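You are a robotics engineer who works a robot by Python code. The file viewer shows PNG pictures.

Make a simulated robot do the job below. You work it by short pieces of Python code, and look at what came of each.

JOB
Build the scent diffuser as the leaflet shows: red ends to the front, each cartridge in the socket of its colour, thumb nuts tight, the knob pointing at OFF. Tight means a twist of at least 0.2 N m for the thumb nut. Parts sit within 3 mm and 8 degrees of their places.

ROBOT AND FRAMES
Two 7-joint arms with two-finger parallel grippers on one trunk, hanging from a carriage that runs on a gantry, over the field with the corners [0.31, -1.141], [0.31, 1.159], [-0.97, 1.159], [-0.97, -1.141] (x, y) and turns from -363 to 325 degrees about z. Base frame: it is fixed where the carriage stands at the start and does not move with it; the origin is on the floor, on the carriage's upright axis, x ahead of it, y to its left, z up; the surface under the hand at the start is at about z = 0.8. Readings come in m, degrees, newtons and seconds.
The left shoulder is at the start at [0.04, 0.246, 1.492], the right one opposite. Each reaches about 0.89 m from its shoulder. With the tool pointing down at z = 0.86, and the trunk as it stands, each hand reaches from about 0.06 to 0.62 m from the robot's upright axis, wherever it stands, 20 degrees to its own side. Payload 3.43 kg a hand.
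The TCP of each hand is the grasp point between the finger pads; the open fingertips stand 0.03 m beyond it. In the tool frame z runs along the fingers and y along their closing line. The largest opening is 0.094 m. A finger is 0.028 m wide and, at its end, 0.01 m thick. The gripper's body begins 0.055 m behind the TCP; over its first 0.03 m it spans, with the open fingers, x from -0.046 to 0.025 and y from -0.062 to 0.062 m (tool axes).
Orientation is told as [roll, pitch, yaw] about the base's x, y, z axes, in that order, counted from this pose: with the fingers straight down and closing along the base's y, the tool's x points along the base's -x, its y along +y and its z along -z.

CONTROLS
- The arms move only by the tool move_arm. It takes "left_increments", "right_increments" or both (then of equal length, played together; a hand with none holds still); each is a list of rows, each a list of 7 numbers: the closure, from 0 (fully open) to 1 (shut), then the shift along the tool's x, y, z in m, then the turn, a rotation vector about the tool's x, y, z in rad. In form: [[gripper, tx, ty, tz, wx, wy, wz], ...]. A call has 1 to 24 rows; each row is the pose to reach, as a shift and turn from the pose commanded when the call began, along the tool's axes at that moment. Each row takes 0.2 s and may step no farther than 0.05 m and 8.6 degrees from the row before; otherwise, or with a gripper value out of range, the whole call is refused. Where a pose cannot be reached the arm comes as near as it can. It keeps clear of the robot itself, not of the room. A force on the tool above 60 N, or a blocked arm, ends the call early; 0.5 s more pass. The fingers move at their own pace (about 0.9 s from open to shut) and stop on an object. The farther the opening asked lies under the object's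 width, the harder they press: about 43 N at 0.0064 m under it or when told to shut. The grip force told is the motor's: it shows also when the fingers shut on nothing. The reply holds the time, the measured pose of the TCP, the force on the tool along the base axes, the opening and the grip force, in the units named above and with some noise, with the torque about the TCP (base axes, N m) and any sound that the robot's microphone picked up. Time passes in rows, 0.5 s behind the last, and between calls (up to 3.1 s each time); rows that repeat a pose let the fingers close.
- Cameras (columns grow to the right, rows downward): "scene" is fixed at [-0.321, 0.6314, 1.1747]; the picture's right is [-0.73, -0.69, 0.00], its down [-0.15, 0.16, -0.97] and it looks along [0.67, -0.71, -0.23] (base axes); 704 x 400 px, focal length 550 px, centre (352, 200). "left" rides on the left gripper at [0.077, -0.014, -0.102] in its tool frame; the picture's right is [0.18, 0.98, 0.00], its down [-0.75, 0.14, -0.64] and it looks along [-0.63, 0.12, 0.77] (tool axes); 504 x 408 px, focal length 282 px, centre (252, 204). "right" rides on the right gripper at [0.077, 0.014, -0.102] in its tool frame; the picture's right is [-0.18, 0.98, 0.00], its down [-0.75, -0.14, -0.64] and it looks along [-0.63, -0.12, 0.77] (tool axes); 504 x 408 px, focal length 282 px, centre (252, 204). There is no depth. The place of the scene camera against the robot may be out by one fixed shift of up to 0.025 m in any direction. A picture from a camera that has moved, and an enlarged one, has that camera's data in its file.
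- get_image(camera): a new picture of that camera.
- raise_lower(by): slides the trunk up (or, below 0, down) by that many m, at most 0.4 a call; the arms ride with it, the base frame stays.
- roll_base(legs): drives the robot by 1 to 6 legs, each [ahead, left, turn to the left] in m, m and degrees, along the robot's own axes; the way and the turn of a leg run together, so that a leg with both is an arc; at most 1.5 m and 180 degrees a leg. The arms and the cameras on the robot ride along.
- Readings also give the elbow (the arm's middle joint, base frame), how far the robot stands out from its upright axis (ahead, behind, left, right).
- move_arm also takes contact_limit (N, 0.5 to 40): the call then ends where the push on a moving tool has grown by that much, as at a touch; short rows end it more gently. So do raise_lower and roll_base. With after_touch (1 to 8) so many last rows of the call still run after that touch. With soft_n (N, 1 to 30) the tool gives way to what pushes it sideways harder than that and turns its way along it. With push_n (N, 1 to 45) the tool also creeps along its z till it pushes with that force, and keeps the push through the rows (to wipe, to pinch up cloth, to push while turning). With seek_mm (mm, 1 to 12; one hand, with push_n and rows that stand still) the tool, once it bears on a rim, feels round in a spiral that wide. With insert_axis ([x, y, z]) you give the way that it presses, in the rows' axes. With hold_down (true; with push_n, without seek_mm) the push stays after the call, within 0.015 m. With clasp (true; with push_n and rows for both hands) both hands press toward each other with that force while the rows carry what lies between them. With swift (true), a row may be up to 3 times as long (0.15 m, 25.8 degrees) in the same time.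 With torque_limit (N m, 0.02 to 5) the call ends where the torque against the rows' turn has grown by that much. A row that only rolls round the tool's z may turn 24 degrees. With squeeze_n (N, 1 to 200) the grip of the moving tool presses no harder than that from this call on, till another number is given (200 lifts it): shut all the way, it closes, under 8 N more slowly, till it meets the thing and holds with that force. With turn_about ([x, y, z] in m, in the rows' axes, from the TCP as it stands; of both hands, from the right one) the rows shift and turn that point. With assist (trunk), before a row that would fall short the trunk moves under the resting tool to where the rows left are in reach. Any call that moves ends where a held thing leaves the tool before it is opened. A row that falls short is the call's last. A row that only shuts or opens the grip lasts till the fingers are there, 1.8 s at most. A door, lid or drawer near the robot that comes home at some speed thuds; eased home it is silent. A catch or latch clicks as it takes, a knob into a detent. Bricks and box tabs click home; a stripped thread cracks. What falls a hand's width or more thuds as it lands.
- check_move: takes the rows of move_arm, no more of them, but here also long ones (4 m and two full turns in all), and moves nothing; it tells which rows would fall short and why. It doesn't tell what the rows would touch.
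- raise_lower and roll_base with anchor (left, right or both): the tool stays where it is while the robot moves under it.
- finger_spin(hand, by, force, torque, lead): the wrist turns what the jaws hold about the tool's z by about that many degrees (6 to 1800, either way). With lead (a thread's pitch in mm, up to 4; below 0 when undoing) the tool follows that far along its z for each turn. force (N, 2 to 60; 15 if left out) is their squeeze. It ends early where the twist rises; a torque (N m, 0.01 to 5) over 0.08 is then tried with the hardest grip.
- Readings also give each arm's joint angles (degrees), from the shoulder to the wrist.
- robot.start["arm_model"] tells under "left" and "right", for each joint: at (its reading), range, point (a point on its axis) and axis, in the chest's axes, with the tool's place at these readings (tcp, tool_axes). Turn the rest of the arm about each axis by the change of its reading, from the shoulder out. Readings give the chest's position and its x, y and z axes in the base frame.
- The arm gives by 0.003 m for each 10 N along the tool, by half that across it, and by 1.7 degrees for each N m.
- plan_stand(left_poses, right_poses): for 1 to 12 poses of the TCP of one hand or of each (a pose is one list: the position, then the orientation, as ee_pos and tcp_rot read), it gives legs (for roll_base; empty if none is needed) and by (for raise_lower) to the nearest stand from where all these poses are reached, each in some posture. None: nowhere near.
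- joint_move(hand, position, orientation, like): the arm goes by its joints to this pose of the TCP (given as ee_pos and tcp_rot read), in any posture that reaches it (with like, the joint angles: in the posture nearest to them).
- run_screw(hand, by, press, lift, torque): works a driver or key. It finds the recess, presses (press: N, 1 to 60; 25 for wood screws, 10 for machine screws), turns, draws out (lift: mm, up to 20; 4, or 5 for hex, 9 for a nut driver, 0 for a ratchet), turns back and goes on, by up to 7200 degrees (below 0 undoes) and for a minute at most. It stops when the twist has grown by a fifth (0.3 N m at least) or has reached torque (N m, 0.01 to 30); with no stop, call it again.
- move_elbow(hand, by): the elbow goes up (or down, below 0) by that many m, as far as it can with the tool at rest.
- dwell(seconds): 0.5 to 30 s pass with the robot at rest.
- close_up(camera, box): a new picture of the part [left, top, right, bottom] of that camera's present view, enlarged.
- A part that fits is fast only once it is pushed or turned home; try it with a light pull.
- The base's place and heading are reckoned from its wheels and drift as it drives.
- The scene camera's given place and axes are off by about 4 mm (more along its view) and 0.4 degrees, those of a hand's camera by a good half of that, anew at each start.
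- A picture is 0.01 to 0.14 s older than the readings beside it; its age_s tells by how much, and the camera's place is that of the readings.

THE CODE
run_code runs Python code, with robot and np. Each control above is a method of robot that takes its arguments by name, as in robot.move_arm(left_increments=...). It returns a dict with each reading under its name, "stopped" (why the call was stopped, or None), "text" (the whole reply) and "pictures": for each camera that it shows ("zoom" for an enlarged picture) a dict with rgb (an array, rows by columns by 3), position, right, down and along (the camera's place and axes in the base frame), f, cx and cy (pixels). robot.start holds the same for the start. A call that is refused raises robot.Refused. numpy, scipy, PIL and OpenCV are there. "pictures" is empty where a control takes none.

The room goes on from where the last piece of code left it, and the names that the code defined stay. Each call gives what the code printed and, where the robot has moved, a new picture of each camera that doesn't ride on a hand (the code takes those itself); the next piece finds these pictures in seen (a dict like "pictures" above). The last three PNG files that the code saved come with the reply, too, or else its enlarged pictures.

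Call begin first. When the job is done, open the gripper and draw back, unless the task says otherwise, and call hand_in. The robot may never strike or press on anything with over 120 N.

Request:
begin()

```text
The code runs in /workdir/runs/start0.
time_s: 0.0
left_ee_pos: [0.4293, 0.3453, 1.12]
left_tcp_rot: [0.0, 0.1, -0.1]
left_force: [-0.4, -0.4, 0.7]
left_wrist_torque: [0.02, 0.0, -0.01]
left_gripper_width: 0.094
left_gripper_force: 0.0
left_joint angles: [74.6, 62.0, -89.4, 106.0, -79.4, -10.5, 133.1]
left_elbow: [0.2201, 0.529, 1.4432]
right_ee_pos: [0.361, -0.5227, 1.1272]
right_tcp_rot: [0.0, 0.0, 0.1]
right_force: [-0.5, 0.2, 0.2]
right_wrist_torque: [-0.03, 0.0, 0.0]
right_gripper_width: 0.0942
right_gripper_force: 0.0
right_joint angles: [-36.9, 108.2, 4.4, 105.6, -53.8, 5.4, 114.2]
right_elbow: [0.1322, -0.5681, 1.5603]
trunk travel left (down, up): [-0.725, 0.056]
robot x, y, heading: [-0.002, -0.0001, 0.0]
stands out: [0.498, 0.094, 0.601, 0.641]
chest position: [-0.0005, -0.0005, 1.4912]
chest axes: [[1.0, 0.0, 0.0], [0.0, 1.0, 0.0], [0.0, 0.0, 1.0]]
at 0 s; pictures: scene
```

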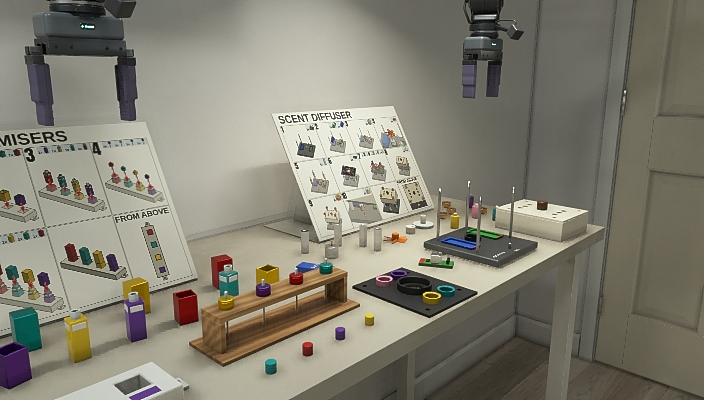

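```python
from PIL import Image
import json
def save(p,name):
    Image.fromarray(np.asarray(p['rgb']).astype(np.uint8)).save(name)
print(robot.start.keys())
print(robot.start['arm_model'])
r=robot.close_up(camera='scene',box=[265,95,445,245]); save(r['pictures']['zoom'],'a.png')
print({k:v for k,v in r['pictures']['zoom'].items() if k!='rgb'}, r['pictures']['zoom']['rgb'].shape)
r=robot.close_up(camera='scene',box=[340,170,620,330]); save(r['pictures']['zoom'],'b.png')
r=robot.get_image(camera='right'); save(r['pictures']['right'],'c.png')
print(r['text'])
```

```text
dict_keys(['stopped', 'text', 'time_s', 'left_ee_pos', 'left_tcp_rot', 'left_force', 'left_wrist_torque', 'left_gripper_width', 'left_gripper_force', 'left_joint angles', 'left_elbow', 'right_ee_pos', 'right_tcp_rot', 'right_force', 'right_wrist_torque', 'right_gripper_width', 'right_gripper_force', 'right_joint angles', 'right_elbow', 'trunk travel left (down, up)', 'robot x, y, heading', 'stands out', 'chest position', 'chest axes', 'pictures', 'arm_model'])
{'left': {'at': [74.64, 61.96, -89.43, 106.02, -79.4, -10.47, 133.1], 'range': [[-66.0, 170.0], [-23.0, 147.0], [-147.0, 147.0], [2.0, 144.0], [-84.0, 84.0], [-115.0, 115.0], [-172.0, 172.0]], 'point': [[0.04, 0.1732, 0.0], [0.04, 0.2462, 0.0], [0.0861, 0.3359, -0.0126], [0.2203, 0.5305, -0.0492], [0.4381, 0.3561, -0.1061], [0.4284, 0.3458, -0.183], [0.4284, 0.3458, -0.238]], 'axis': [[0.0, -1.0, 0.0], [0.2649, 0.0, 0.9643], [-0.4533, -0.8826, 0.1246], [-0.2565, -0.0047, -0.9665], [-0.6714, -0.7185, 0.1816], [-0.7307, 0.6827, 0.0003], [0.0002, -0.0002, 1.0]], 'slides': [False, False, False, False, False, False, False], 'tcp': [0.4283, 0.3458, -0.373], 'tool_axes': [[-1.0, -0.0006, 0.0002], [-0.0006, 1.0, 0.0002], [-0.0002, 0.0002, -1.0]]}, 'right':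 {'at': [-36.93, 108.2, 4.44, 105.64, -53.83, 5.43, 114.16], 'range': [[-66.0, 170.0], [-23.0, 147.0], [-147.0, 147.0], [2.0, 144.0], [-84.0, 84.0], [-115.0, 115.0], [-172.0, 172.0]], 'point': [[0.04, -0.1732, 0.0], [0.04, -0.2462, 0.0], [0.0591, -0.3427, 0.0254], [0.1299, -0.5673, 0.0677], [0.3576, -0.5166, -0.0956], [0.3606, -0.5233, -0.1734], [0.3606, -0.5233, -0.2284]], 'axis': [[0.0, -1.0, 0.0], [-0.7994, 0.0, 0.6008], [0.1876, -0.95, 0.2497], [0.5072, 0.3114, 0.8036], [0.4075, -0.9083, 0.0947], [0.9124, 0.4094, 0.0], [0.0, 0.0, -1.0]], 'slides': [False, False, False, False, False, False, False], 'tcp': [0.3606, -0.5233, -0.3634], 'tool_axes': [[-1.0, -0.0001, 0.0], [-0.0001, 1.0, 0.0], [0.0, 0.0, -1.0]]}}
{'position': array([-0.321 ,  0.6314,  1.1747]), 'right': array([-0.7279, -0.6856,  0.    ]), 'down': array([-0.155 ,  0.1646, -0.9741]), 'along': array([ 0.6679, -0.7091, -0.2261]), 'f': 1465.3, 'cx': 344.0, 'cy': 280.0, 'age_s': 0.034} (400, 704, 3)
taken
at 0 s; pictures: a.png, b.png, c.png
```

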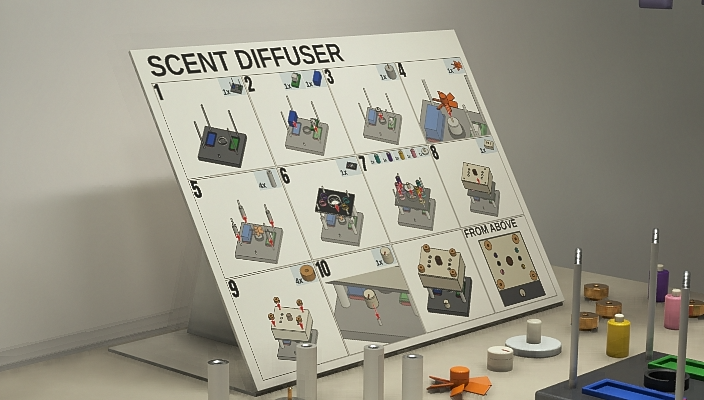

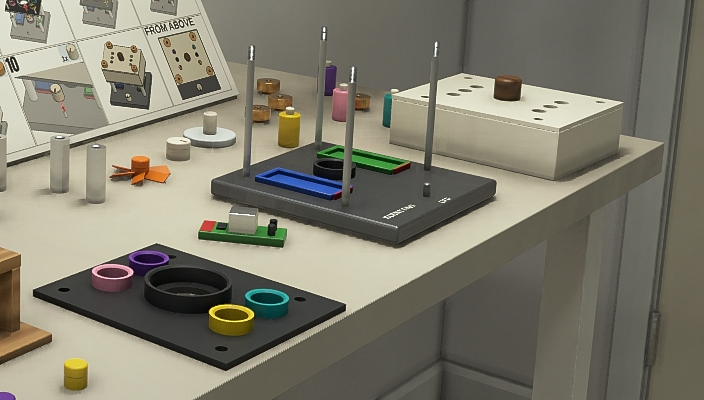

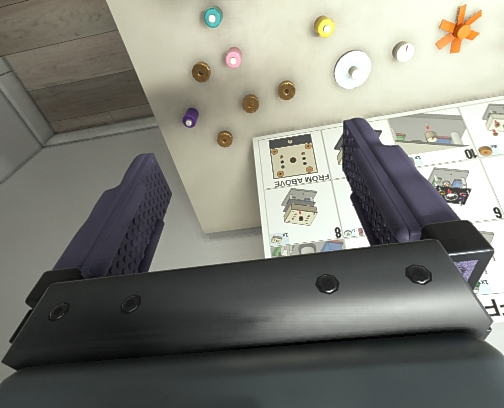

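```python
from scipy.spatial.transform import Rotation as Rot
import cv2
def ray(p,u,v):
    d=np.array(p['along'])+np.array(p['right'])*(u-p['cx'])/p['f']+np.array(p['down'])*(v-p['cy'])/p['f']
    return np.array(p['position']),d/np.linalg.norm(d)
def onz(p,u,v,z):
    o,d=ray(p,u,v); return o+d*(z-o[2])/d[2]
def proj(p,X):
    d=np.array(X)-np.array(p['position']); a=d@p['along']
    return np.array([p['cx']+p['f']*(d@p['right'])/a,p['cy']+p['f']*(d@p['down'])/a])
def tri(obs):
    A=np.zeros((3,3));b=np.zeros(3)
    for p,u,v in obs:
        o,d=ray(p,u,v);M=np.eye(3)-np.outer(d,d);A+=M;b+=M@o
    X=np.linalg.solve(A,b)
    return X,[np.round(proj(p,X)-[u,v],1) for p,u,v in obs]
np.set_printoptions(precision=4,suppress=True,linewidth=150)
S=robot.start['pictures']['scene']
for n,(u,v) in dict(leafL=(320,242),leafR=(432,208),base_front=(498,266),base_l=(424,248),base_r=(538,249),board=(435,265),tray=(414,290),cover_f=(560,242),spacer=(377,251),fan=(396,241),blue=(308,270),tablecorner=(604,227),leaf2R=(198,288)).items():
    print(n,onz(S,u,v,0.8))
r=robot.close_up(camera='scene',box=[270,105,360,180]); save(r['pictures']['zoom'],'a.png')
r=robot.close_up(camera='scene',box=[335,100,425,180]); save(r['pictures']['zoom'],'b.png')
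r=robot.get_image(camera='left'); save(r['pictures']['left'],'c.png')
```

```text
leafL [ 0.5497 -0.1872  0.8   ]
leafR [ 0.5518 -0.6263  0.8   ]
base_front [ 0.1769 -0.3204  0.8   ]
base_l [ 0.3521 -0.3133  0.8   ]
base_r [ 0.1671 -0.4779  0.8   ]
board [ 0.2714 -0.2393  0.8   ]
tray [ 0.2235 -0.1065  0.8   ]
cover_f [ 0.1534 -0.5605  0.8   ]
spacer [ 0.4135 -0.2269  0.8   ]
fan [ 0.429  -0.3113  0.8   ]
blue [ 0.4349 -0.0462  0.8   ]
tablecorner [ 0.1255 -0.7574  0.8   ]
leaf2R [0.5097 0.1503 0.8   ]
at 0 s; pictures: a.png, b.png, c.png
```

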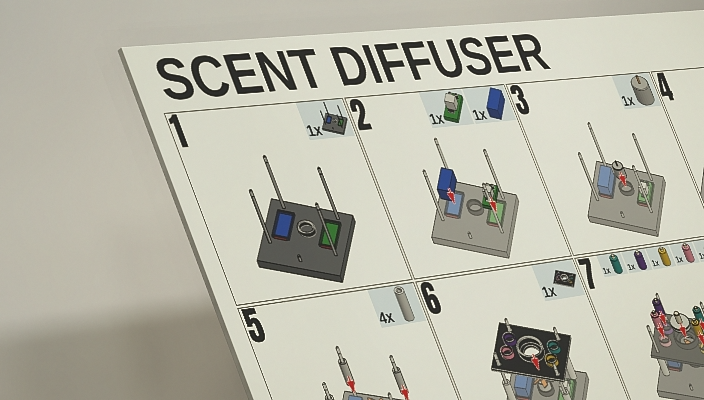

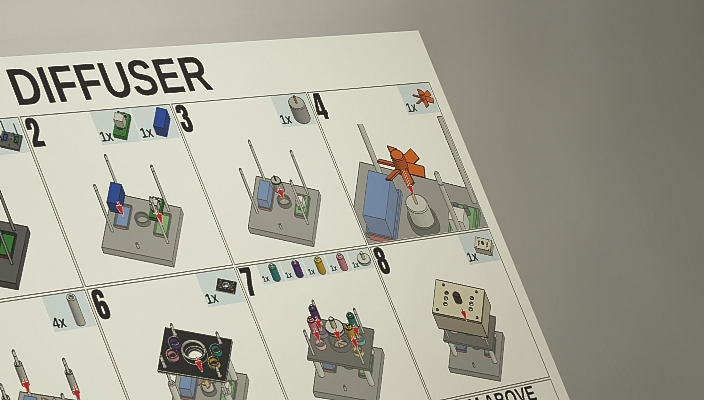

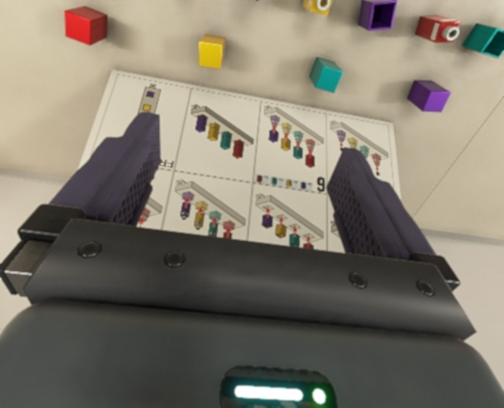

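```python
R0=np.diag([-1.,1,-1])
def RM(rpy): return Rot.from_euler('xyz',rpy,degrees=True).as_matrix()@R0
def RPY(R): return Rot.from_matrix(R@R0.T).as_euler('xyz',degrees=True)
last=dict(robot.start)
CMD={h:[np.array(last[h+'_ee_pos']),RM(last[h+'_tcp_rot'])] for h in('left','right')}
GR={'left':0.,'right':0.}
def upd(r):
    global last
    last=r; return r
def pose(h): return np.array(last[h+'_ee_pos']),RM(last[h+'_tcp_rot'])
def sync(h=None):
    for k in ([h] if h else ['left','right']): CMD[k]=list(pose(k))
def st(h='right',r=None):
    r=r or last
    print(h,'t',r['time_s'],'pos',r[h+'_ee_pos'],'rot',r[h+'_tcp_rot'],'F',r[h+'_force'],'T',r[h+'_wrist_torque'],'w',r[h+'_gripper_width'],'gf',r[h+'_gripper_force'],'| stop:',r['stopped'])
    ex=[l for l in r['text'].split('\n') if not l.startswith(('left_','right_','time_s','trunk travel','robot x','stands out','chest'))]
    if ex: print('   ',' / '.join(ex))
def mkrows(h,pos,R,g,step=0.04,astep=8.0,nmin=1,frm=None):
    p0,Rc=CMD[h]
    pa,Ra=frm if frm is not None else (p0,Rc)
    d=np.array(pos)-pa; rv=Rot.from_matrix(Ra.T@R).as_rotvec()
    n=max(nmin,int(np.ceil(np.linalg.norm(d)/step-1e-9)),int(np.ceil(np.degrees(np.linalg.norm(rv))/astep-1e-9)))
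    rows=[]
    for i in range(1,n+1):
        s=i/n
        P=pa+d*s; Q=Ra@Rot.from_rotvec(rv*s).as_matrix()
        rows.append([g]+list(Rc.T@(P-p0))+list(Rot.from_matrix(Rc.T@Q).as_rotvec()))
    return [[float(x) for x in r] for r in rows]
def goto(h,pos=None,rpy=None,g=None,step=0.04,astep=8.0,hold=0,nmin=1,quiet=False,R=None,**kw):
    if pos is None: pos=CMD[h][0]
    pos=np.array(pos,float)
    if R is None: R=CMD[h][1] if rpy is None else RM(rpy)
    if g is None: g=GR[h]
    GR[h]=g
    while True:
        rows=mkrows(h,pos,R,g,step,astep,nmin)
        more=len(rows)+hold>24
        if more:
            rows=rows[:min(24,len(rows)-1)]
        else: rows=rows+[rows[-1]]*hold
        r=upd(robot.move_arm(**{h+'_increments':rows},**kw))
        p0,Rc=CMD[h]; L=np.array(rows[-1])
        CMD[h]=[p0+Rc@L[1:4],Rc@Rot.from_rotvec(L[4:]).as_matrix()]
        pm,Rm=pose(h)
        e=np.linalg.norm(pm-CMD[h][0]); ea=np.degrees(Rot.from_matrix(Rm.T@CMD[h][1]).magnitude())
        if r['stopped'] or e>0.004 or ea>2:
            print('  !! stopped/off: e=%.4f ea=%.1f'%(e,ea)); sync(h); st(h); return r
        if not more: break
    if not quiet: st(h)
    return r
def chk(h,pos,rpy):
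    p0,Rc=CMD[h]
    rows=mkrows(h,np.array(pos,float),RM(rpy),GR[h],0.05,15)
    r=robot.check_move(**{h+'_increments':rows[:24]}); print(r['text'])
def img(cam,name=None,flip=False):
    p=robot.get_image(camera=cam)['pictures'][cam]
    if name: Image.fromarray(p['rgb'][::-1,::-1] if flip else p['rgb']).save(name)
    return p
def zoom(cam,box,name=None,flip=False):
    p=robot.close_up(camera=cam,box=[int(round(b)) for b in box])['pictures']['zoom']
    if name: Image.fromarray(p['rgb'][::-1,::-1] if flip else p['rgb']).save(name)
    return p
chk('right',[0.45,-0.40,1.13],[0,-35,0])
goto('right',[0.45,-0.40,1.13],[0,-35,0])
p=img('right','a.png',True)
print(last['text'])
```

```text
every row is in reach
right t 1.5 pos [0.4492, -0.3996, 1.1296] rot [-0.1, -34.7, -0.3] F [-0.5, -0.5, 0.2] T [0.0, 0.02, 0.0] w 0.0942 gf 0.2 | stop: None
    right joints allow a turn about the tool's z of: [60.0, -310.0]
time_s: 1.5
left_ee_pos: [0.4293, 0.3451, 1.1199]
left_tcp_rot: [0.0, 0.1, -0.1]
left_force: [-0.1, 0.6, -0.3]
left_wrist_torque: [0.01, 0.0, -0.02]
left_gripper_width: 0.094
left_gripper_force: 0.1
left_joint angles: [74.6, 61.9, -89.4, 106.0, -79.4, -10.5, 133.1]
left_elbow: [0.2244, 0.53, 1.443]
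right_ee_pos: [0.4492, -0.3996, 1.1296]
right_tcp_rot: [-0.1, -34.7, -0.3]
right_force: [-0.5, -0.5, 0.2]
right_wrist_torque: [0.0, 0.02, 0.0]
right_gripper_width: 0.0942
right_gripper_force: 0.2
right_joint angles: [-52.5, 106.9, 15.0, 121.4, -20.4, -29.2, 117.6]
right_elbow: [0.1431, -0.5696, 1.5331]
right joints allow a turn about the tool's z of: [60.0, -310.0]
trunk travel left (down, up): [-0.725, 0.056]
robot x, y, heading: [-0.002, -0.0001, 0.0]
stands out: [0.498, 0.094, 0.601, 0.648]
chest position: [-0.0006, -0.0006, 1.4912]
chest axes: [[1.0, -0.0001, -0.0001], [0.0001, 1.0, -0.0001], [0.0001, 0.0001, 1.0]]
at 2 s; pictures: scene, a.png
```

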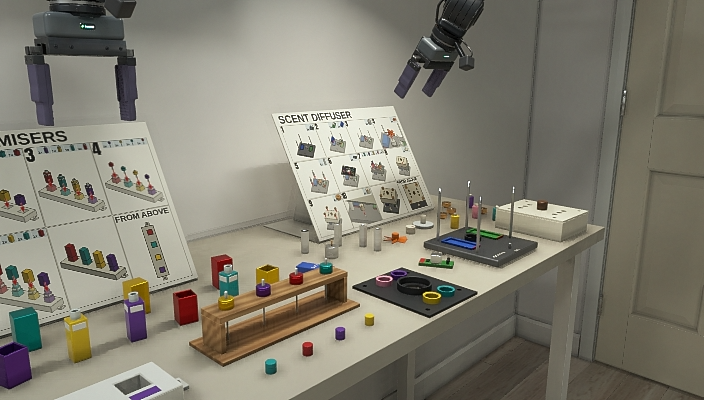

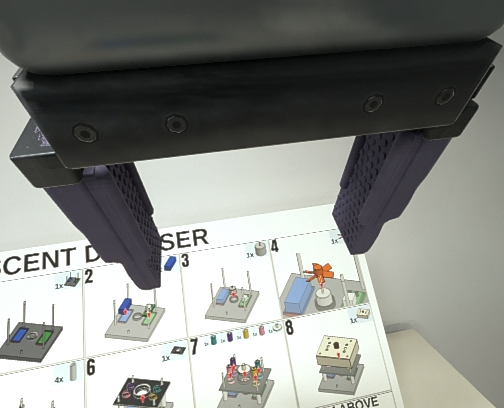

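```python
goto('right',[0.44,-0.36,1.05],[0,-25,0])
p=img('right','a.png',True)
```

```text
right t 3.0 pos [0.4388, -0.3597, 1.0524] rot [-0.2, -24.9, 0.1] F [-0.7, 0.2, -0.8] T [0.02, -0.02, 0.02] w 0.0942 gf 0.0 | stop: None
    right joints allow a turn about the tool's z of: [0.0, 0.0]
at 3 s; pictures: scene, a.png
```

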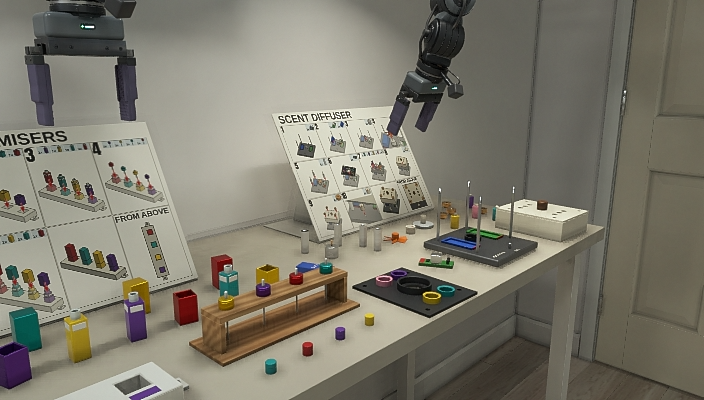

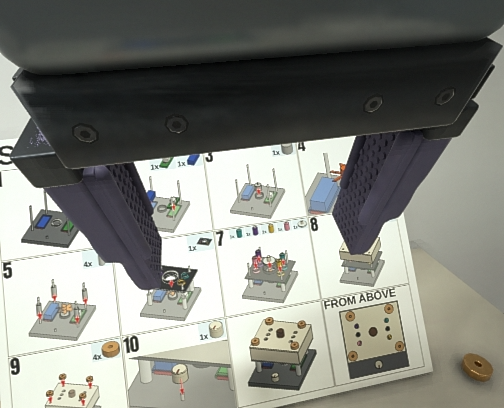

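```python
print(last['right_joint angles'],last['right_elbow'],last['chest position'])
goto('right',[0.49,-0.36,1.10],[0,-48,0])
print(last['right_joint angles'],last['right_elbow'],last['chest position'])
p=img('right','a.png',True)
```

```text
[-66.6, 146.3, 1.5, 114.4, -0.8, -25.8, 146.5] [0.3119, -0.4336, 1.5732] [0.0003, 0.0004, 1.4925]
right t 4.3 pos [0.4909, -0.3602, 1.1016] rot [0.3, -47.8, -0.2] F [0.8, -0.1, 0.2] T [0.0, 0.01, -0.03] w 0.0942 gf 0.1 | stop: None
    right joints allow a turn about the tool's z of: [0.0, -10.0]
[-66.8, 140.6, -0.4, 115.7, 21.9, -43.0, 128.2] [0.2938, -0.4577, 1.5687] [0.0003, -0.0011, 1.4948]
at 4 s; pictures: scene, a.png
```

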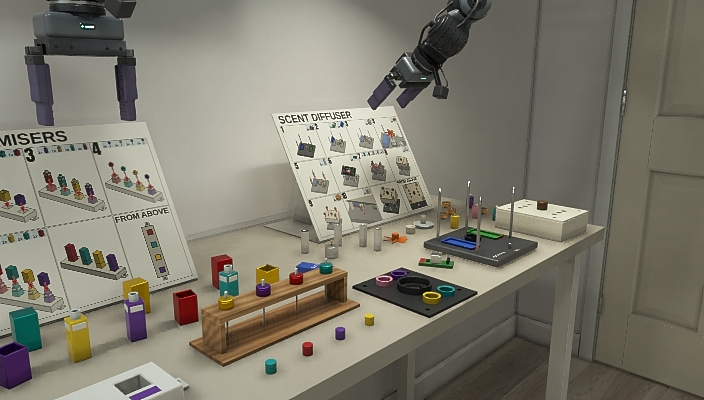

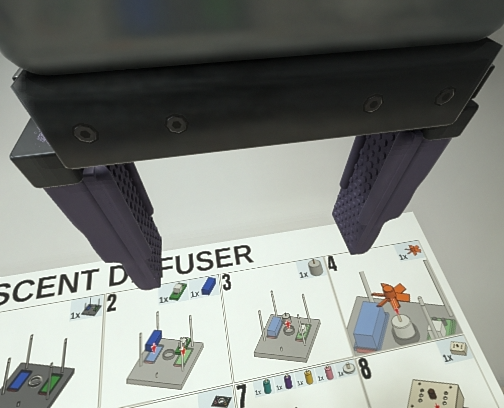

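```python
def zf(cam,box,name):
    l,t,r,b=box
    return zoom(cam,[504-r,408-b,504-l,408-t],name,True)
zf('right',[0,285,150,408],'a.png')
zf('right',[100,268,245,400],'b.png')
zf('right',[220,235,460,385],'c.png');
```

```text
at 4 s; pictures: a.png, b.png, c.png
```

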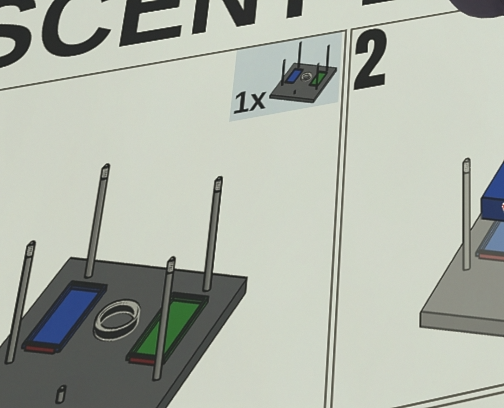

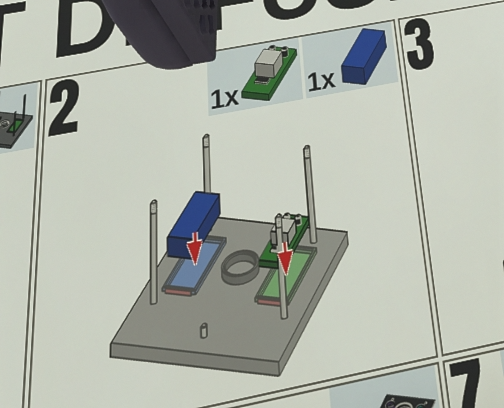

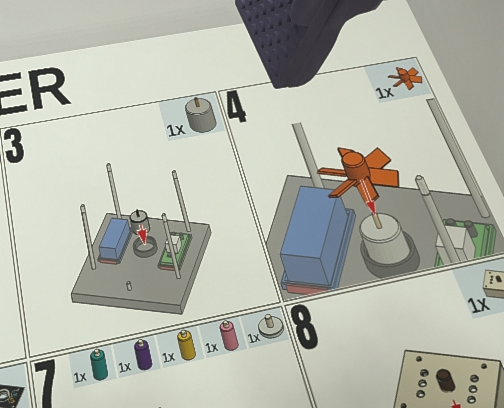

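```python
goto('right',[0.47,-0.35,1.06],[0,-35,0])
p=img('right','a.png',True)
```

```text
!! stopped/off: e=0.0374 ea=9.6
right t 5.0 pos [0.4852, -0.358, 1.0932] rot [0.0, -44.6, 0.0] F [0.1, 0.3, -0.3] T [0.04, -0.02, 0.04] w 0.0942 gf 0.0 | stop: None
    right hand out of reach, approached as far as the arm can: row 1 (row 1: joint 1, 2 at its end (1 is at the shoulder); short by 0.013 m and 3.0 degrees) / right joints allow a turn about the tool's z of: [40.0, -300.0]
at 5 s; pictures: scene, a.png
```

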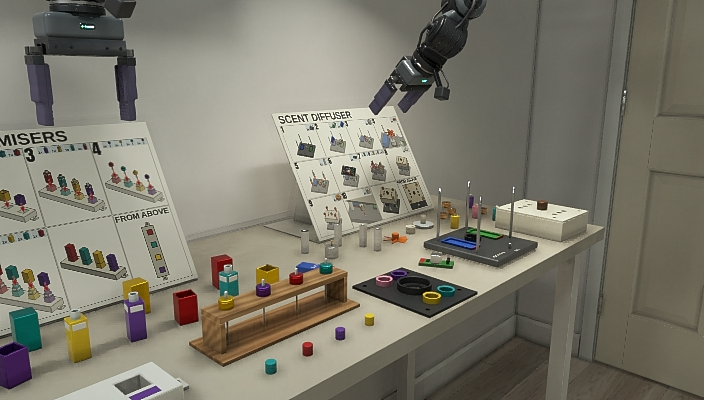

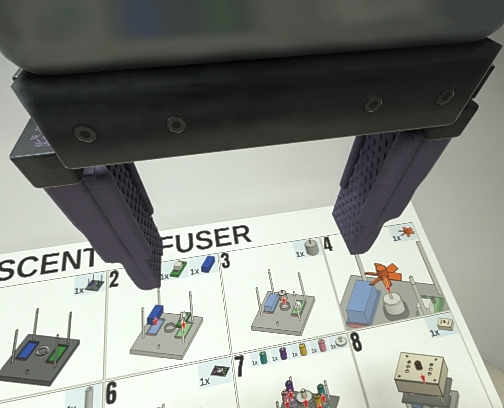

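```python
from scipy.optimize import least_squares
AM=robot.start['arm_model']
def fk(h,q,full=False):
    m=AM[h]; R=np.eye(3); t=np.zeros(3); pts=[]
    for i in range(7):
        a=np.array(m['axis'][i]); a=a/np.linalg.norm(a); p=np.array(m['point'][i])
        pts.append(R@p+t)
        Ri=Rot.from_rotvec(a*np.radians(q[i]-m['at'][i])).as_matrix()
        t=t+R@(p-Ri@p); R=R@Ri
    P=R@np.array(m['tcp'])+t; Q=R@np.array(m['tool_axes']).T
    return (P,Q,np.array(pts)) if full else (P,Q)
P,Q=fk('right',last['right_joint angles']); print(P+last['chest position'],RPY(Q),last['right_ee_pos'])
RNG=np.array(AM['right']['range'])
def ik(h,P,Q,q0,w=0.002):
    mid=RNG.mean(1); half=(RNG[:,1]-RNG[:,0])/2
    def f(q):
        p,R=fk(h,q)
        return np.r_[(p-P)*10,Rot.from_matrix(Q.T@R).as_rotvec()*3,w*10*((q-mid)/half)**3]
    s=least_squares(f,np.clip(q0,RNG[:,0]+.1,RNG[:,1]-.1),bounds=(RNG[:,0],RNG[:,1]),max_nfev=60)
    p,R=fk(h,s.x)
    return s.x,np.linalg.norm(p-P),np.min(np.minimum(s.x-RNG[:,0],RNG[:,1]-s.x))
import time
t=time.time()
rs=np.random.RandomState(0)
for P in ([0.26,-0.40,0.85],[0.45,-0.3,0.85]):
  for k in range(8):
    q0=RNG[:,0]+rs.rand(7)*(RNG[:,1]-RNG[:,0])
    q,e,m=ik('right',np.array(P)-[0,0,1.4912],RM([0,0,0]),q0)
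    if e<0.002: print(P,np.round(q),round(m),fk('right',q,True)[2][3]+[0,0,1.49])
print(time.time()-t)
```

```text
[ 0.485  -0.3585  1.0922] [  0.0514 -44.5344  -0.0858] [0.4852, -0.358, 1.0932]
[0.26, -0.4, 0.85] [-20.  29.   5.  88. -56. -54.  56.] 28 [-0.0318 -0.4127  1.2021]
[0.45, -0.3, 0.85] [ 14.  18. -11.  62. -50. -63.  54.] 34 [ 0.1458 -0.3471  1.1828]
[0.45, -0.3, 0.85] [ 10.  12.  -1.  65. -39. -70.  37.] 35 [ 0.1271 -0.3175  1.1689]
[0.45, -0.3, 0.85] [ 22.  27. -33.  59. -58. -48.  76.] 26 [ 0.1811 -0.3871  1.2143]
[0.45, -0.3, 0.85] [  56.  -23.  107.   62.   49.  -14. -129.] 0 [ 0.3044 -0.1414  1.3033]
[0.45, -0.3, 0.85] [  56.  -23.  107.   62.   49.  -14. -129.] 0 [ 0.3044 -0.1414  1.3033]
3.732848882675171
at 5 s; pictures: none, as the robot has not moved
```

```python
goto('right',[0.44,-0.42,1.14],[0,-30,0])
r=upd(robot.move_elbow(hand='right',by=-0.35)); st()
print(last['right_joint angles'],last['right_elbow'],last['chest position'])
```

```text
right t 6.1 pos [0.4396, -0.4204, 1.1379] rot [-0.3, -30.2, 0.1] F [-0.5, 0.1, -0.2] T [0.04, 0.01, -0.03] w 0.0942 gf 0.1 | stop: None
    right joints allow a turn about the tool's z of: [50.0, -310.0]
right t 8.3 pos [0.441, -0.4214, 1.1378] rot [-0.2, -30.3, 0.2] F [0.4, -0.9, 1.1] T [0.0, 0.03, 0.04] w 0.0942 gf 0.1 | stop: None
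    right hand out of reach, approached as far as the arm can: row 1
[-52.2, 97.0, 25.7, 120.7, -37.1, -24.5, 114.7] [0.0987, -0.581, 1.4951] [0.0011, -0.0003, 1.485]
at 8 s; pictures: scene
```

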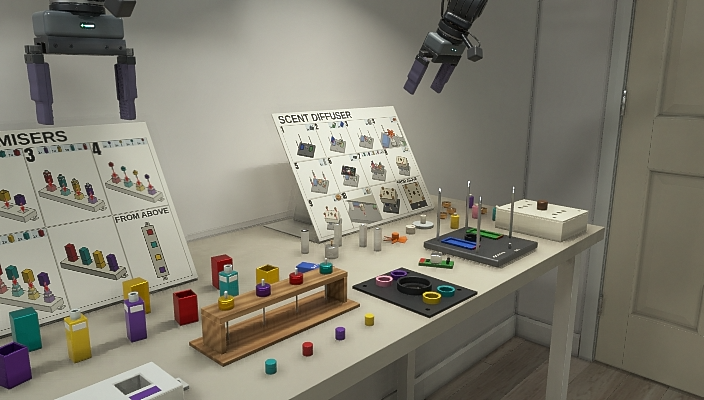

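```python
sync()
ch=np.array(last['chest position'])
for P,rp in (([0.44,-0.40,1.14],[0,-30,0]),([0.47,-0.35,1.06],[0,-35,0]),([0.40,-0.40,1.10],[0,-30,0]),([0.30,-0.40,1.05],[0,0,0])):
    q,e,m=ik('right',np.array(P)-ch,RM(rp),np.array([10,12,-1,65,-39,-70,37.]))
    print(P,np.round(q),round(e,4),round(m),fk('right',q,True)[2][3]+ch)
q1,e,m=ik('right',np.array([0.44,-0.40,1.14])-ch,RM([0,-30,0]),np.array([10,12,-1,65,-39,-70,37.]))
q0=np.array(last['right_joint angles'])
for s in np.linspace(0,1,8):
    P,Q,pts=fk('right',q0+(q1-q0)*s,True); print(P+ch,RPY(Q).round(),pts[3]+ch)
```

```text
[0.44, -0.4, 1.14] [ 10.  80. -26. 122. -53. -31. 112.] 0.0 22 [ 0.0814 -0.5778  1.4186]
[0.47, -0.35, 1.06] [ -6.  45.  -5. 113. -46. -50.  75.] 0.0 31 [ 0.0451 -0.4827  1.2401]
[0.4, -0.4, 1.1] [-20.  80.  -7. 124. -41. -34. 104.] 0.0 20 [ 0.049  -0.5795  1.4156]
[0.3, -0.4, 1.05] [ -16.    3.   20.  123.   23. -110.  -40.] 0.0001 5 [-0.0227 -0.2732  1.1519]
[ 0.4412 -0.4218  1.1387] [ -0. -30.   0.] [ 0.1017 -0.5811  1.4963]
[ 0.436  -0.4368  1.1422] [ -1. -30.  -1.] [ 0.088  -0.5834  1.4914]
[ 0.4314 -0.4451  1.1434] [ -2. -30.  -2.] [ 0.077  -0.5849  1.483 ]
[ 0.4284 -0.447   1.1429] [ -2. -30.  -3.] [ 0.0694 -0.5853  1.4718]
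[ 0.4276 -0.4427  1.1415] [ -1. -30.  -3.] [ 0.0658 -0.5848  1.4587]
[ 0.4294 -0.4328  1.1399] [ -1. -30.  -3.] [ 0.0666 -0.5834  1.4447]
[ 0.4336 -0.4183  1.1391] [ -0. -30.  -2.] [ 0.0718 -0.581   1.431 ]
[ 0.44 -0.4   1.14] [  0. -30.  -0.] [ 0.0814 -0.5778  1.4186]
at 8 s; pictures: none, as the robot has not moved
```

```python
def rod(a,t):
    K=np.array([[0,-a[2],a[1]],[a[2],0,-a[0]],[-a[1],a[0],0]]); return np.eye(3)+np.sin(t)*K+(1-np.cos(t))*K@K
AX={h:np.array(AM[h]['axis'])/np.linalg.norm(AM[h]['axis'],axis=1)[:,None] for h in AM}
PT={h:np.array(AM[h]['point']) for h in AM}
def fkj(h,q):
    R=np.eye(3);t=np.zeros(3);ps=[];as_=[]
    for i in range(7):
        p=PT[h][i];a=AX[h][i]; ps.append(R@p+t); as_.append(R@a)
        Ri=rod(a,np.radians(q[i]-AM[h]['at'][i])); t=t+R@(p-Ri@p); R=R@Ri
    P=R@np.array(AM[h]['tcp'])+t;Q=R@np.array(AM[h]['tool_axes']).T
    ps=np.array(ps);as_=np.array(as_)
    return P,Q,np.vstack([np.cross(as_,P-ps).T,as_.T]),ps
MID=RNG.mean(1);HALF=(RNG[:,1]-RNG[:,0])/2
def ik2(h,P,Q,q0,n=40):
    q=np.array(q0,float)
    for k in range(n):
        p,R,J,ps=fkj(h,q)
        e=np.r_[P-p,cv2.Rodrigues(Q@R.T)[0].ravel()]
        Ji=J.T@np.linalg.inv(J@J.T+1e-4*np.eye(6))
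        g=-((q-MID)/HALF)**5*0.5*(k<n-5)
        dq=Ji@e+(np.eye(7)-Ji@J)@g
        dq*=min(1,0.4/np.abs(dq).max()) if np.abs(dq).max()>0 else 1
        q=np.clip(q+np.degrees(dq),RNG[:,0],RNG[:,1])
    p,R,J,ps=fkj(h,q)
    err=np.linalg.norm(P-p)+0.1*np.linalg.norm(cv2.Rodrigues(Q@R.T)[0])
    return q,err,np.min(np.minimum(q-RNG[:,0],RNG[:,1]-q))
pts=[[.26,-.40,.83],[.26,-.40,1.05],[.20,-.62,.88],[.20,-.62,1.05],[.23,-.10,.82],[.23,-.1,1.0],[.44,-.05,.82],[.44,-.25,.82],[.46,-.62,.82],[.40,-.70,.82],[.45,-.4,1.0]]
t=time.time()
for bx in(0,-0.08,-0.16):
  for by in(0,-0.1,-0.2):
    for cz in(1.49,1.42):
        out=[]
        for P in pts:
            q,e,m=ik2('right',np.array(P)-[bx,by,cz],RM([0,0,0]),[0,30,-10,85,-50,-55,60],25)
            out.append(int(m) if e<0.002 else -1)
        print(bx,by,cz,out)
print(time.time()-t)
```

```text
0 0 1.49 [33, 18, 29, 5, 44, 16, 24, 39, -1, -1, 12]
0 0 1.42 [25, 7, 21, -1, 35, 5, 24, 27, 21, -1, 7]
0 -0.1 1.49 [37, 9, 30, 5, 33, 13, 8, 33, 22, 20, 13]
0 -0.1 1.42 [18, 2, 22, -1, 32, 2, 15, 29, 26, 24, 3]
0 -0.2 1.49 [43, 9, 33, 10, 19, 13, -1, 24, 36, 34, 13]
0 -0.2 1.42 [32, -1, 29, -1, 22, 2, -1, 24, 22, 17, 3]
-0.08 0 1.49 [29, 12, 24, 13, 38, 14, -1, 29, -1, -1, -1]
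-0.08 0 1.42 [18, 4, 26, 0, 32, 2, 20, 31, -1, -1, 7]
-0.08 -0.1 1.49 [33, 6, 25, 15, 28, 13, -1, 24, -1, -1, 17]
-0.08 -0.1 1.42 [10, -1, 27, 0, 27, 2, 4, 29, 12, 20, 6]
-0.08 -0.2 1.49 [39, 6, 24, 17, 14, 14, -1, -1, -1, 19, 17]
-0.08 -0.2 1.42 [28, -1, 24, 14, 17, 4, -1, 20, 29, 29, 6]
-0.16 0 1.49 [32, 11, 23, 15, 32, 13, -1, -1, -1, -1, 29]
-0.16 0 1.42 [12, 5, 16, 7, 28, 2, -1, 22, -1, -1, 13]
-0.16 -0.1 1.49 [34, 5, 19, 14, 22, 14, -1, -1, -1, -1, 25]
-0.16 -0.1 1.42 [24, -1, 19, 7, 22, 3, -1, 16, -1, -1, 14]
-0.16 -0.2 1.49 [38, 5, 17, 12, 6, 9, -1, -1, -1, -1, 26]
-0.16 -0.2 1.42 [29, -1, 18, 5, 12, 7, -1, -1, -1, -1, 14]
3.909456491470337
at 8 s; pictures: none, as the robot has not moved
```

```python
r=upd(robot.roll_base(legs=[[0,-0.1,0]])); sync(); st(); print(last['robot x, y, heading'],last['chest position'])
ch=np.array(last['chest position'])
q1,e,m=ik2('right',np.array([0.46,-0.40,1.07])-ch,RM([0,-35,0]),[-6,45,-5,113,-46,-50,75.])
print(q1,e,m)
q0=np.array(last['right_joint angles'])
for s in np.linspace(0,1,8):
    P,Q,pts=fk('right',q0+(q1-q0)*s,True); print(P+ch,RPY(Q).round(),pts[3]+ch)
```

```text
right t 9.7 pos [0.4405, -0.5199, 1.138] rot [0.1, -29.7, -0.1] F [0.2, 0.7, -0.1] T [0.01, -0.02, 0.04] w 0.0942 gf 0.1 | stop: None
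[-0.001, -0.0982, 0.3] [-0.0, -0.0991, 1.4808]
[ -2.0421  45.4441 -13.3342 117.7753 -47.9702 -56.0872  84.0266] 2.4030622849295204e-15 26.22468091826707
[ 0.4407 -0.5207  1.1381] [  0. -30.  -0.] [ 0.0996 -0.6801  1.4922]
[ 0.4314 -0.5514  1.1327] [ -2. -32.  -3.] [ 0.0664 -0.6842  1.4658]
[ 0.4222 -0.5655  1.1206] [ -4. -33.  -5.] [ 0.0407 -0.682   1.4318]
[ 0.4167 -0.5624  1.1043] [ -4. -33.  -7.] [ 0.0242 -0.6735  1.3926]
[ 0.4176 -0.5426  1.0871] [ -3. -33.  -7.] [ 0.0181 -0.659   1.3507]
[ 0.4258 -0.5075  1.0732] [ -2. -33.  -7.] [ 0.0227 -0.6385  1.309 ]
[ 0.4406 -0.4591  1.0664] [ -1. -34.  -4.] [ 0.0376 -0.6126  1.2702]
[ 0.46 -0.4   1.07] [ -0. -35.   0.] [ 0.0618 -0.5817  1.237 ]
at 10 s; pictures: scene
```

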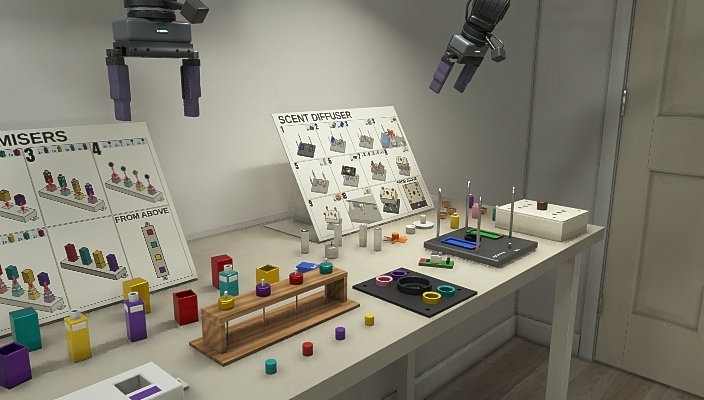

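```python
r=upd(robot.joint_move(hand='right',position=[0.46,-0.40,1.07],orientation=[0,-35,0],like=[float(x) for x in q1])); sync(); st()
print(last['right_joint angles'],last['right_elbow'],last['chest position'])
goto('right',[0.47,-0.36,1.01],[0,-35,0])
print(last['right_joint angles'],last['right_elbow'],last['chest position'])
p=img('right','a.png',True)
```

```text
right t 12.1 pos [0.4598, -0.4012, 1.069] rot [0.1, -35.0, -0.3] F [0.3, -0.4, -0.4] T [-0.01, 0.02, 0.04] w 0.0942 gf 0.1 | stop: None
[-2.3, 45.2, -13.1, 117.6, -47.5, -56.0, 83.4] [0.0611, -0.5792, 1.2359] [-0.0, -0.0994, 1.481]
right t 13.2 pos [0.4707, -0.3592, 1.0108] rot [0.0, -35.0, 0.4] F [0.3, 0.0, 0.5] T [0.02, 0.02, -0.01] w 0.0942 gf 0.1 | stop: None
    right joints allow a turn about the tool's z of: [150.0, -310.0]
[0.3, 41.5, -27.0, 109.9, -24.6, -56.6, 67.3] [0.0682, -0.5576, 1.2188] [-0.0, -0.0994, 1.481]
at 13 s; pictures: scene, a.png
```

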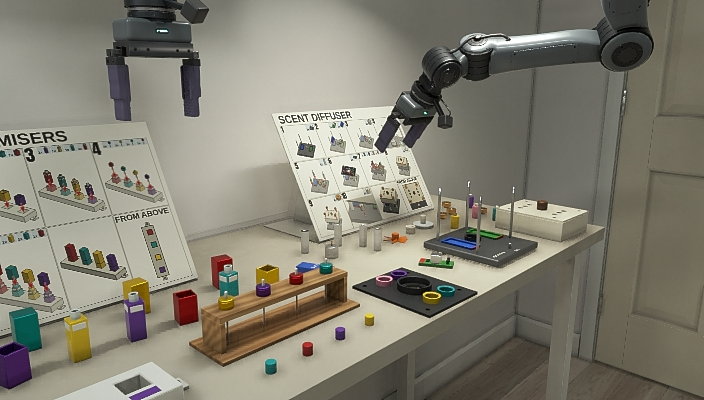

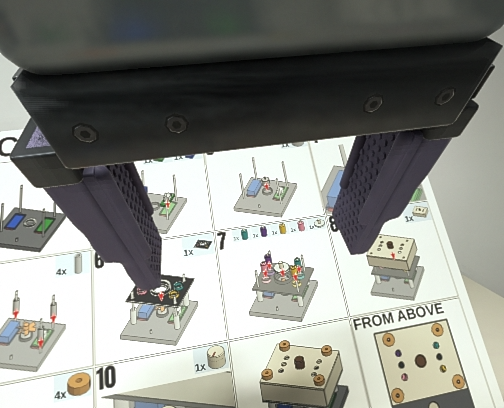

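```python
zf('right',[212,210,345,345],'a.png')
zf('right',[325,195,470,320],'b.png')
zf('right',[235,295,490,408],'c.png');
```

```text
at 13 s; pictures: a.png, b.png, c.png
```

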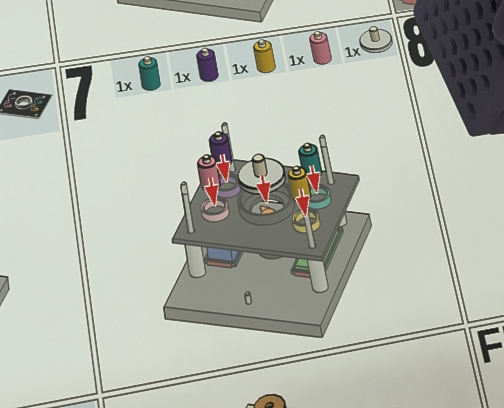

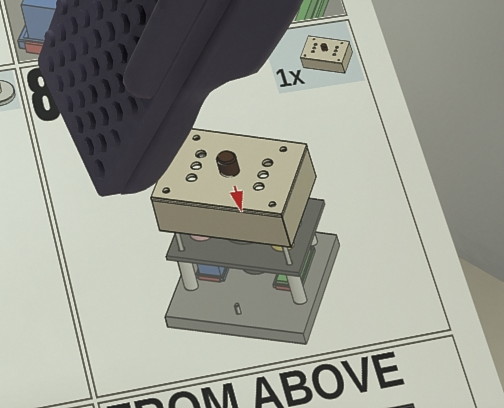

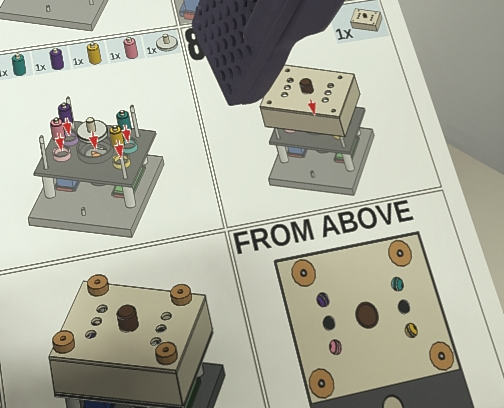

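```python
goto('right',[0.47,-0.27,1.02],[0,-35,0])
p=img('right','a.png',True)
zf('right',[80,250,350,408],'b.png');
```

```text
right t 14.4 pos [0.4704, -0.2687, 1.0217] rot [0.0, -35.0, 0.4] F [-0.1, 0.1, 0.2] T [-0.04, -0.02, -0.01] w 0.0942 gf 0.1 | stop: None
    right joints allow a turn about the tool's z of: [150.0, -340.0]
at 14 s; pictures: scene, a.png, b.png
```

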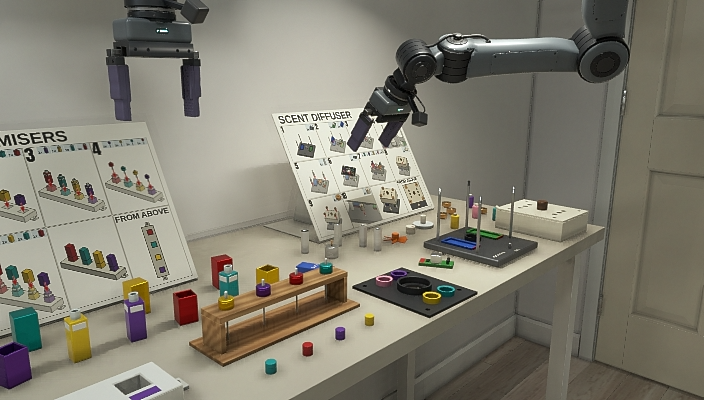

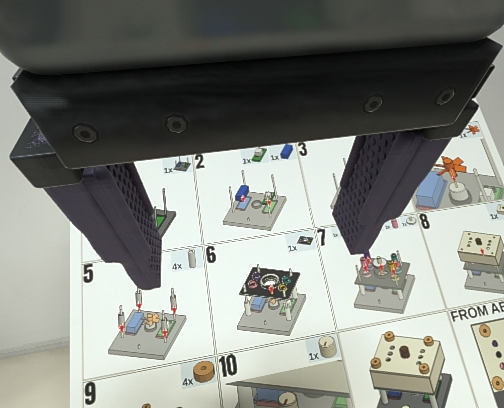

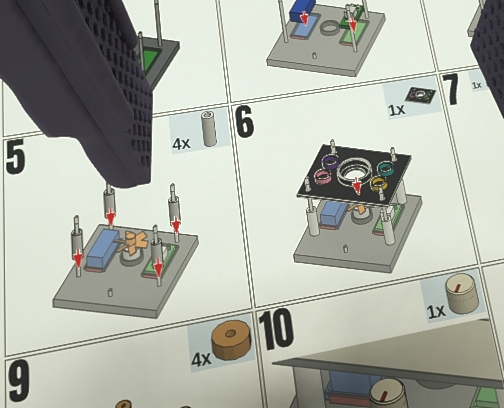

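```python
zf('right',[215,245,330,345],'a.png')
goto('right',[0.45,-0.36,0.99],[0,-22,0])
p=img('right','b.png',True)
zf('right',[100,290,504,408],'c.png');
```

```text
right t 15.5 pos [0.4499, -0.3601, 0.9928] rot [0.0, -21.9, 0.0] F [0.8, 0.1, -0.2] T [0.0, 0.03, -0.01] w 0.0942 gf 0.0 | stop: None
    right joints allow a turn about the tool's z of: [200.0, -300.0]
at 15 s; pictures: scene, a.png, b.png, c.png
```

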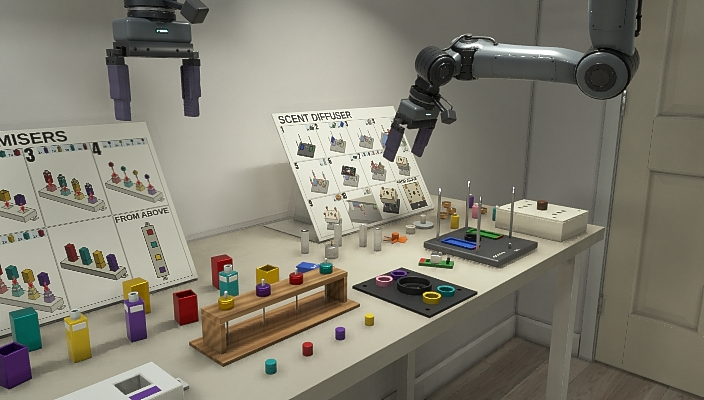

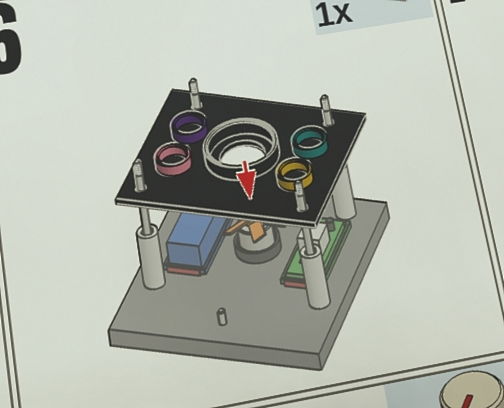

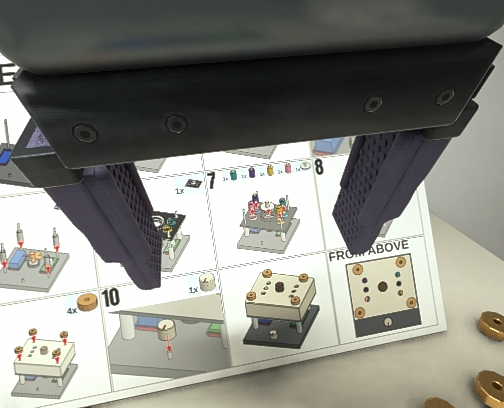

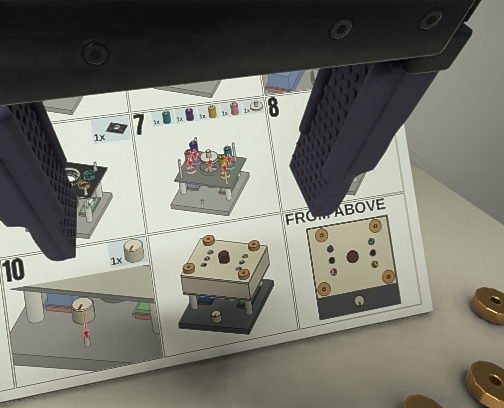

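```python
zf('right',[100,270,235,390],'a.png')
zf('right',[225,255,340,365],'b.png')
zf('right',[330,245,440,345],'c.png');
```

```text
at 15 s; pictures: a.png, b.png, c.png
```

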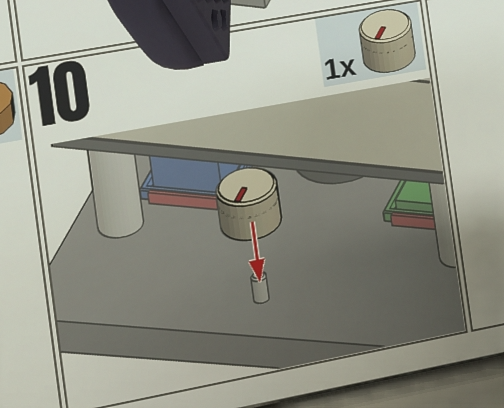

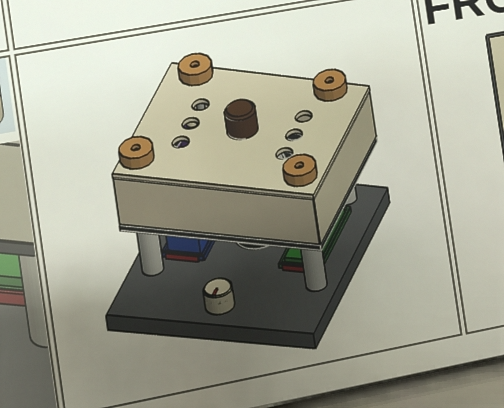

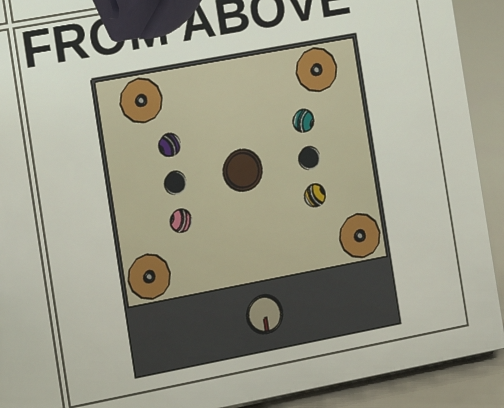

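```python
V={}
goto('right',[0.40,-0.14,1.04],[0,12,0])
V['s1']=img('right','a.png',True)
goto('right',[0.42,-0.42,1.04],[0,12,0])
V['s2']=img('right','b.png',True)
goto('right',[0.42,-0.60,1.04],[0,12,0])
V['s3']=img('right','c.png',True)
print(last['right_joint angles'],last['right_elbow'],last['chest position'])
```

```text
right t 19.5 pos [0.3986, -0.1377, 1.0404] rot [-0.2, 12.2, 0.3] F [0.2, 0.3, 0.8] T [0.0, 0.03, 0.02] w 0.0942 gf 0.0 | stop: None
    right joints allow a turn about the tool's z of: [10.0, -360.0]
right t 22.3 pos [0.4215, -0.4192, 1.0402] rot [-0.2, 12.1, 0.4] F [-0.2, 0.6, 0.1] T [-0.01, 0.03, -0.03] w 0.0942 gf 0.1 | stop: None
    right joints allow a turn about the tool's z of: [40.0, -310.0]
right t 23.8 pos [0.4221, -0.5994, 1.0407] rot [-0.1, 12.1, 0.4] F [-0.1, 0.4, -1.0] T [-0.01, 0.02, 0.02] w 0.0942 gf 0.0 | stop: None
    right joints allow a turn about the tool's z of: [70.0, -280.0]
[85.1, 59.7, -118.0, 76.1, -69.6, 8.6, 106.8] [0.2344, -0.6241, 1.4513] [0.0009, -0.0993, 1.4801]
at 24 s; pictures: scene, a.png, b.png, c.png
```

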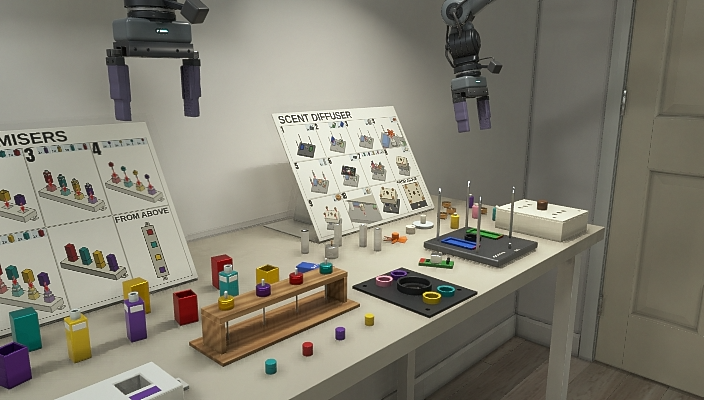

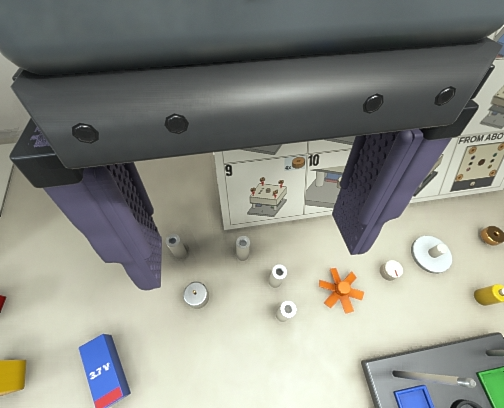

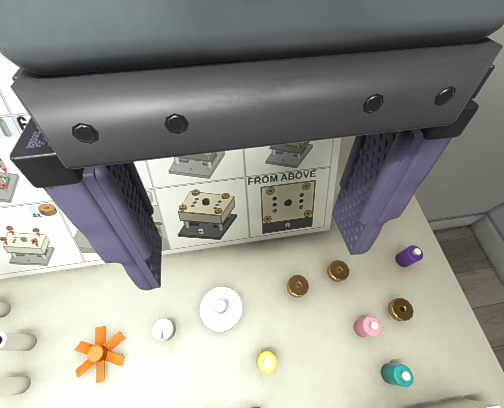

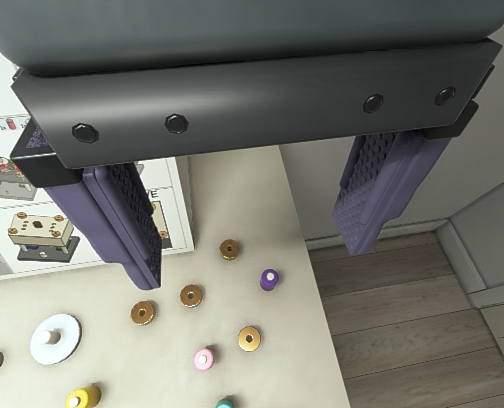

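```python
goto('right',[0.25,-0.60,1.05],[0,8,0])
V['s4']=img('right','a.png',True); print(last['right_joint angles'],last['right_elbow'],last['chest position'])
goto('right',[0.24,-0.38,1.05],[0,8,0])
V['s5']=img('right','b.png',True); print(last['right_joint angles'],last['right_elbow'],last['chest position'])
goto('right',[0.24,-0.15,1.03],[0,8,0])
V['s6']=img('right','c.png',True)
print(last['right_joint angles'],last['right_elbow'],last['chest position'])
```

```text
!! stopped/off: e=0.0041 ea=0.4
right t 25.3 pos [0.2511, -0.5995, 1.0539] rot [0.0, 8.0, 0.4] F [-0.2, 0.2, 1.1] T [0.01, 0.02, 0.03] w 0.0942 gf 0.0 | stop: None
    right joints allow a turn about the tool's z of: [60.0, -280.0]
[83.1, 91.0, -115.6, 112.0, -67.2, -8.9, 108.7] [0.0595, -0.683, 1.4657] [0.0008, -0.0993, 1.4801]
right t 27.0 pos [0.2397, -0.38, 1.0489] rot [-0.3, 8.1, -0.2] F [0.2, 0.7, -0.3] T [0.0, 0.02, 0.03] w 0.0942 gf 0.1 | stop: None
    right joints allow a turn about the tool's z of: [10.0, -330.0]
[81.2, 61.2, -120.4, 131.1, -66.0, -20.1, 155.9] [0.2208, -0.6259, 1.4328] [0.0007, -0.0995, 1.4804]
  !! stopped/off: e=0.1176 ea=0.5
right t 28.4 pos [0.2407, -0.2674, 1.0363] rot [0.5, 8.0, -0.1] F [0.5, -0.3, -0.1] T [-0.04, -0.01, 0.0] w 0.0942 gf 0.1 | stop: None
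    right hand out of reach, approached as far as the arm can: row 4 (row 4: joint 5, 7 at its end (1 is at the shoulder); short by 0.04 m and 1.0 degrees) / right joints allow a turn about the tool's z of: [0.0, -350.0]
[57.9, 42.5, -94.1, 126.2, -83.3, -26.4, 172.8] [0.2698, -0.5509, 1.338] [0.0009, -0.0978, 1.4818]
at 28 s; pictures: scene, a.png, b.png, c.png
```

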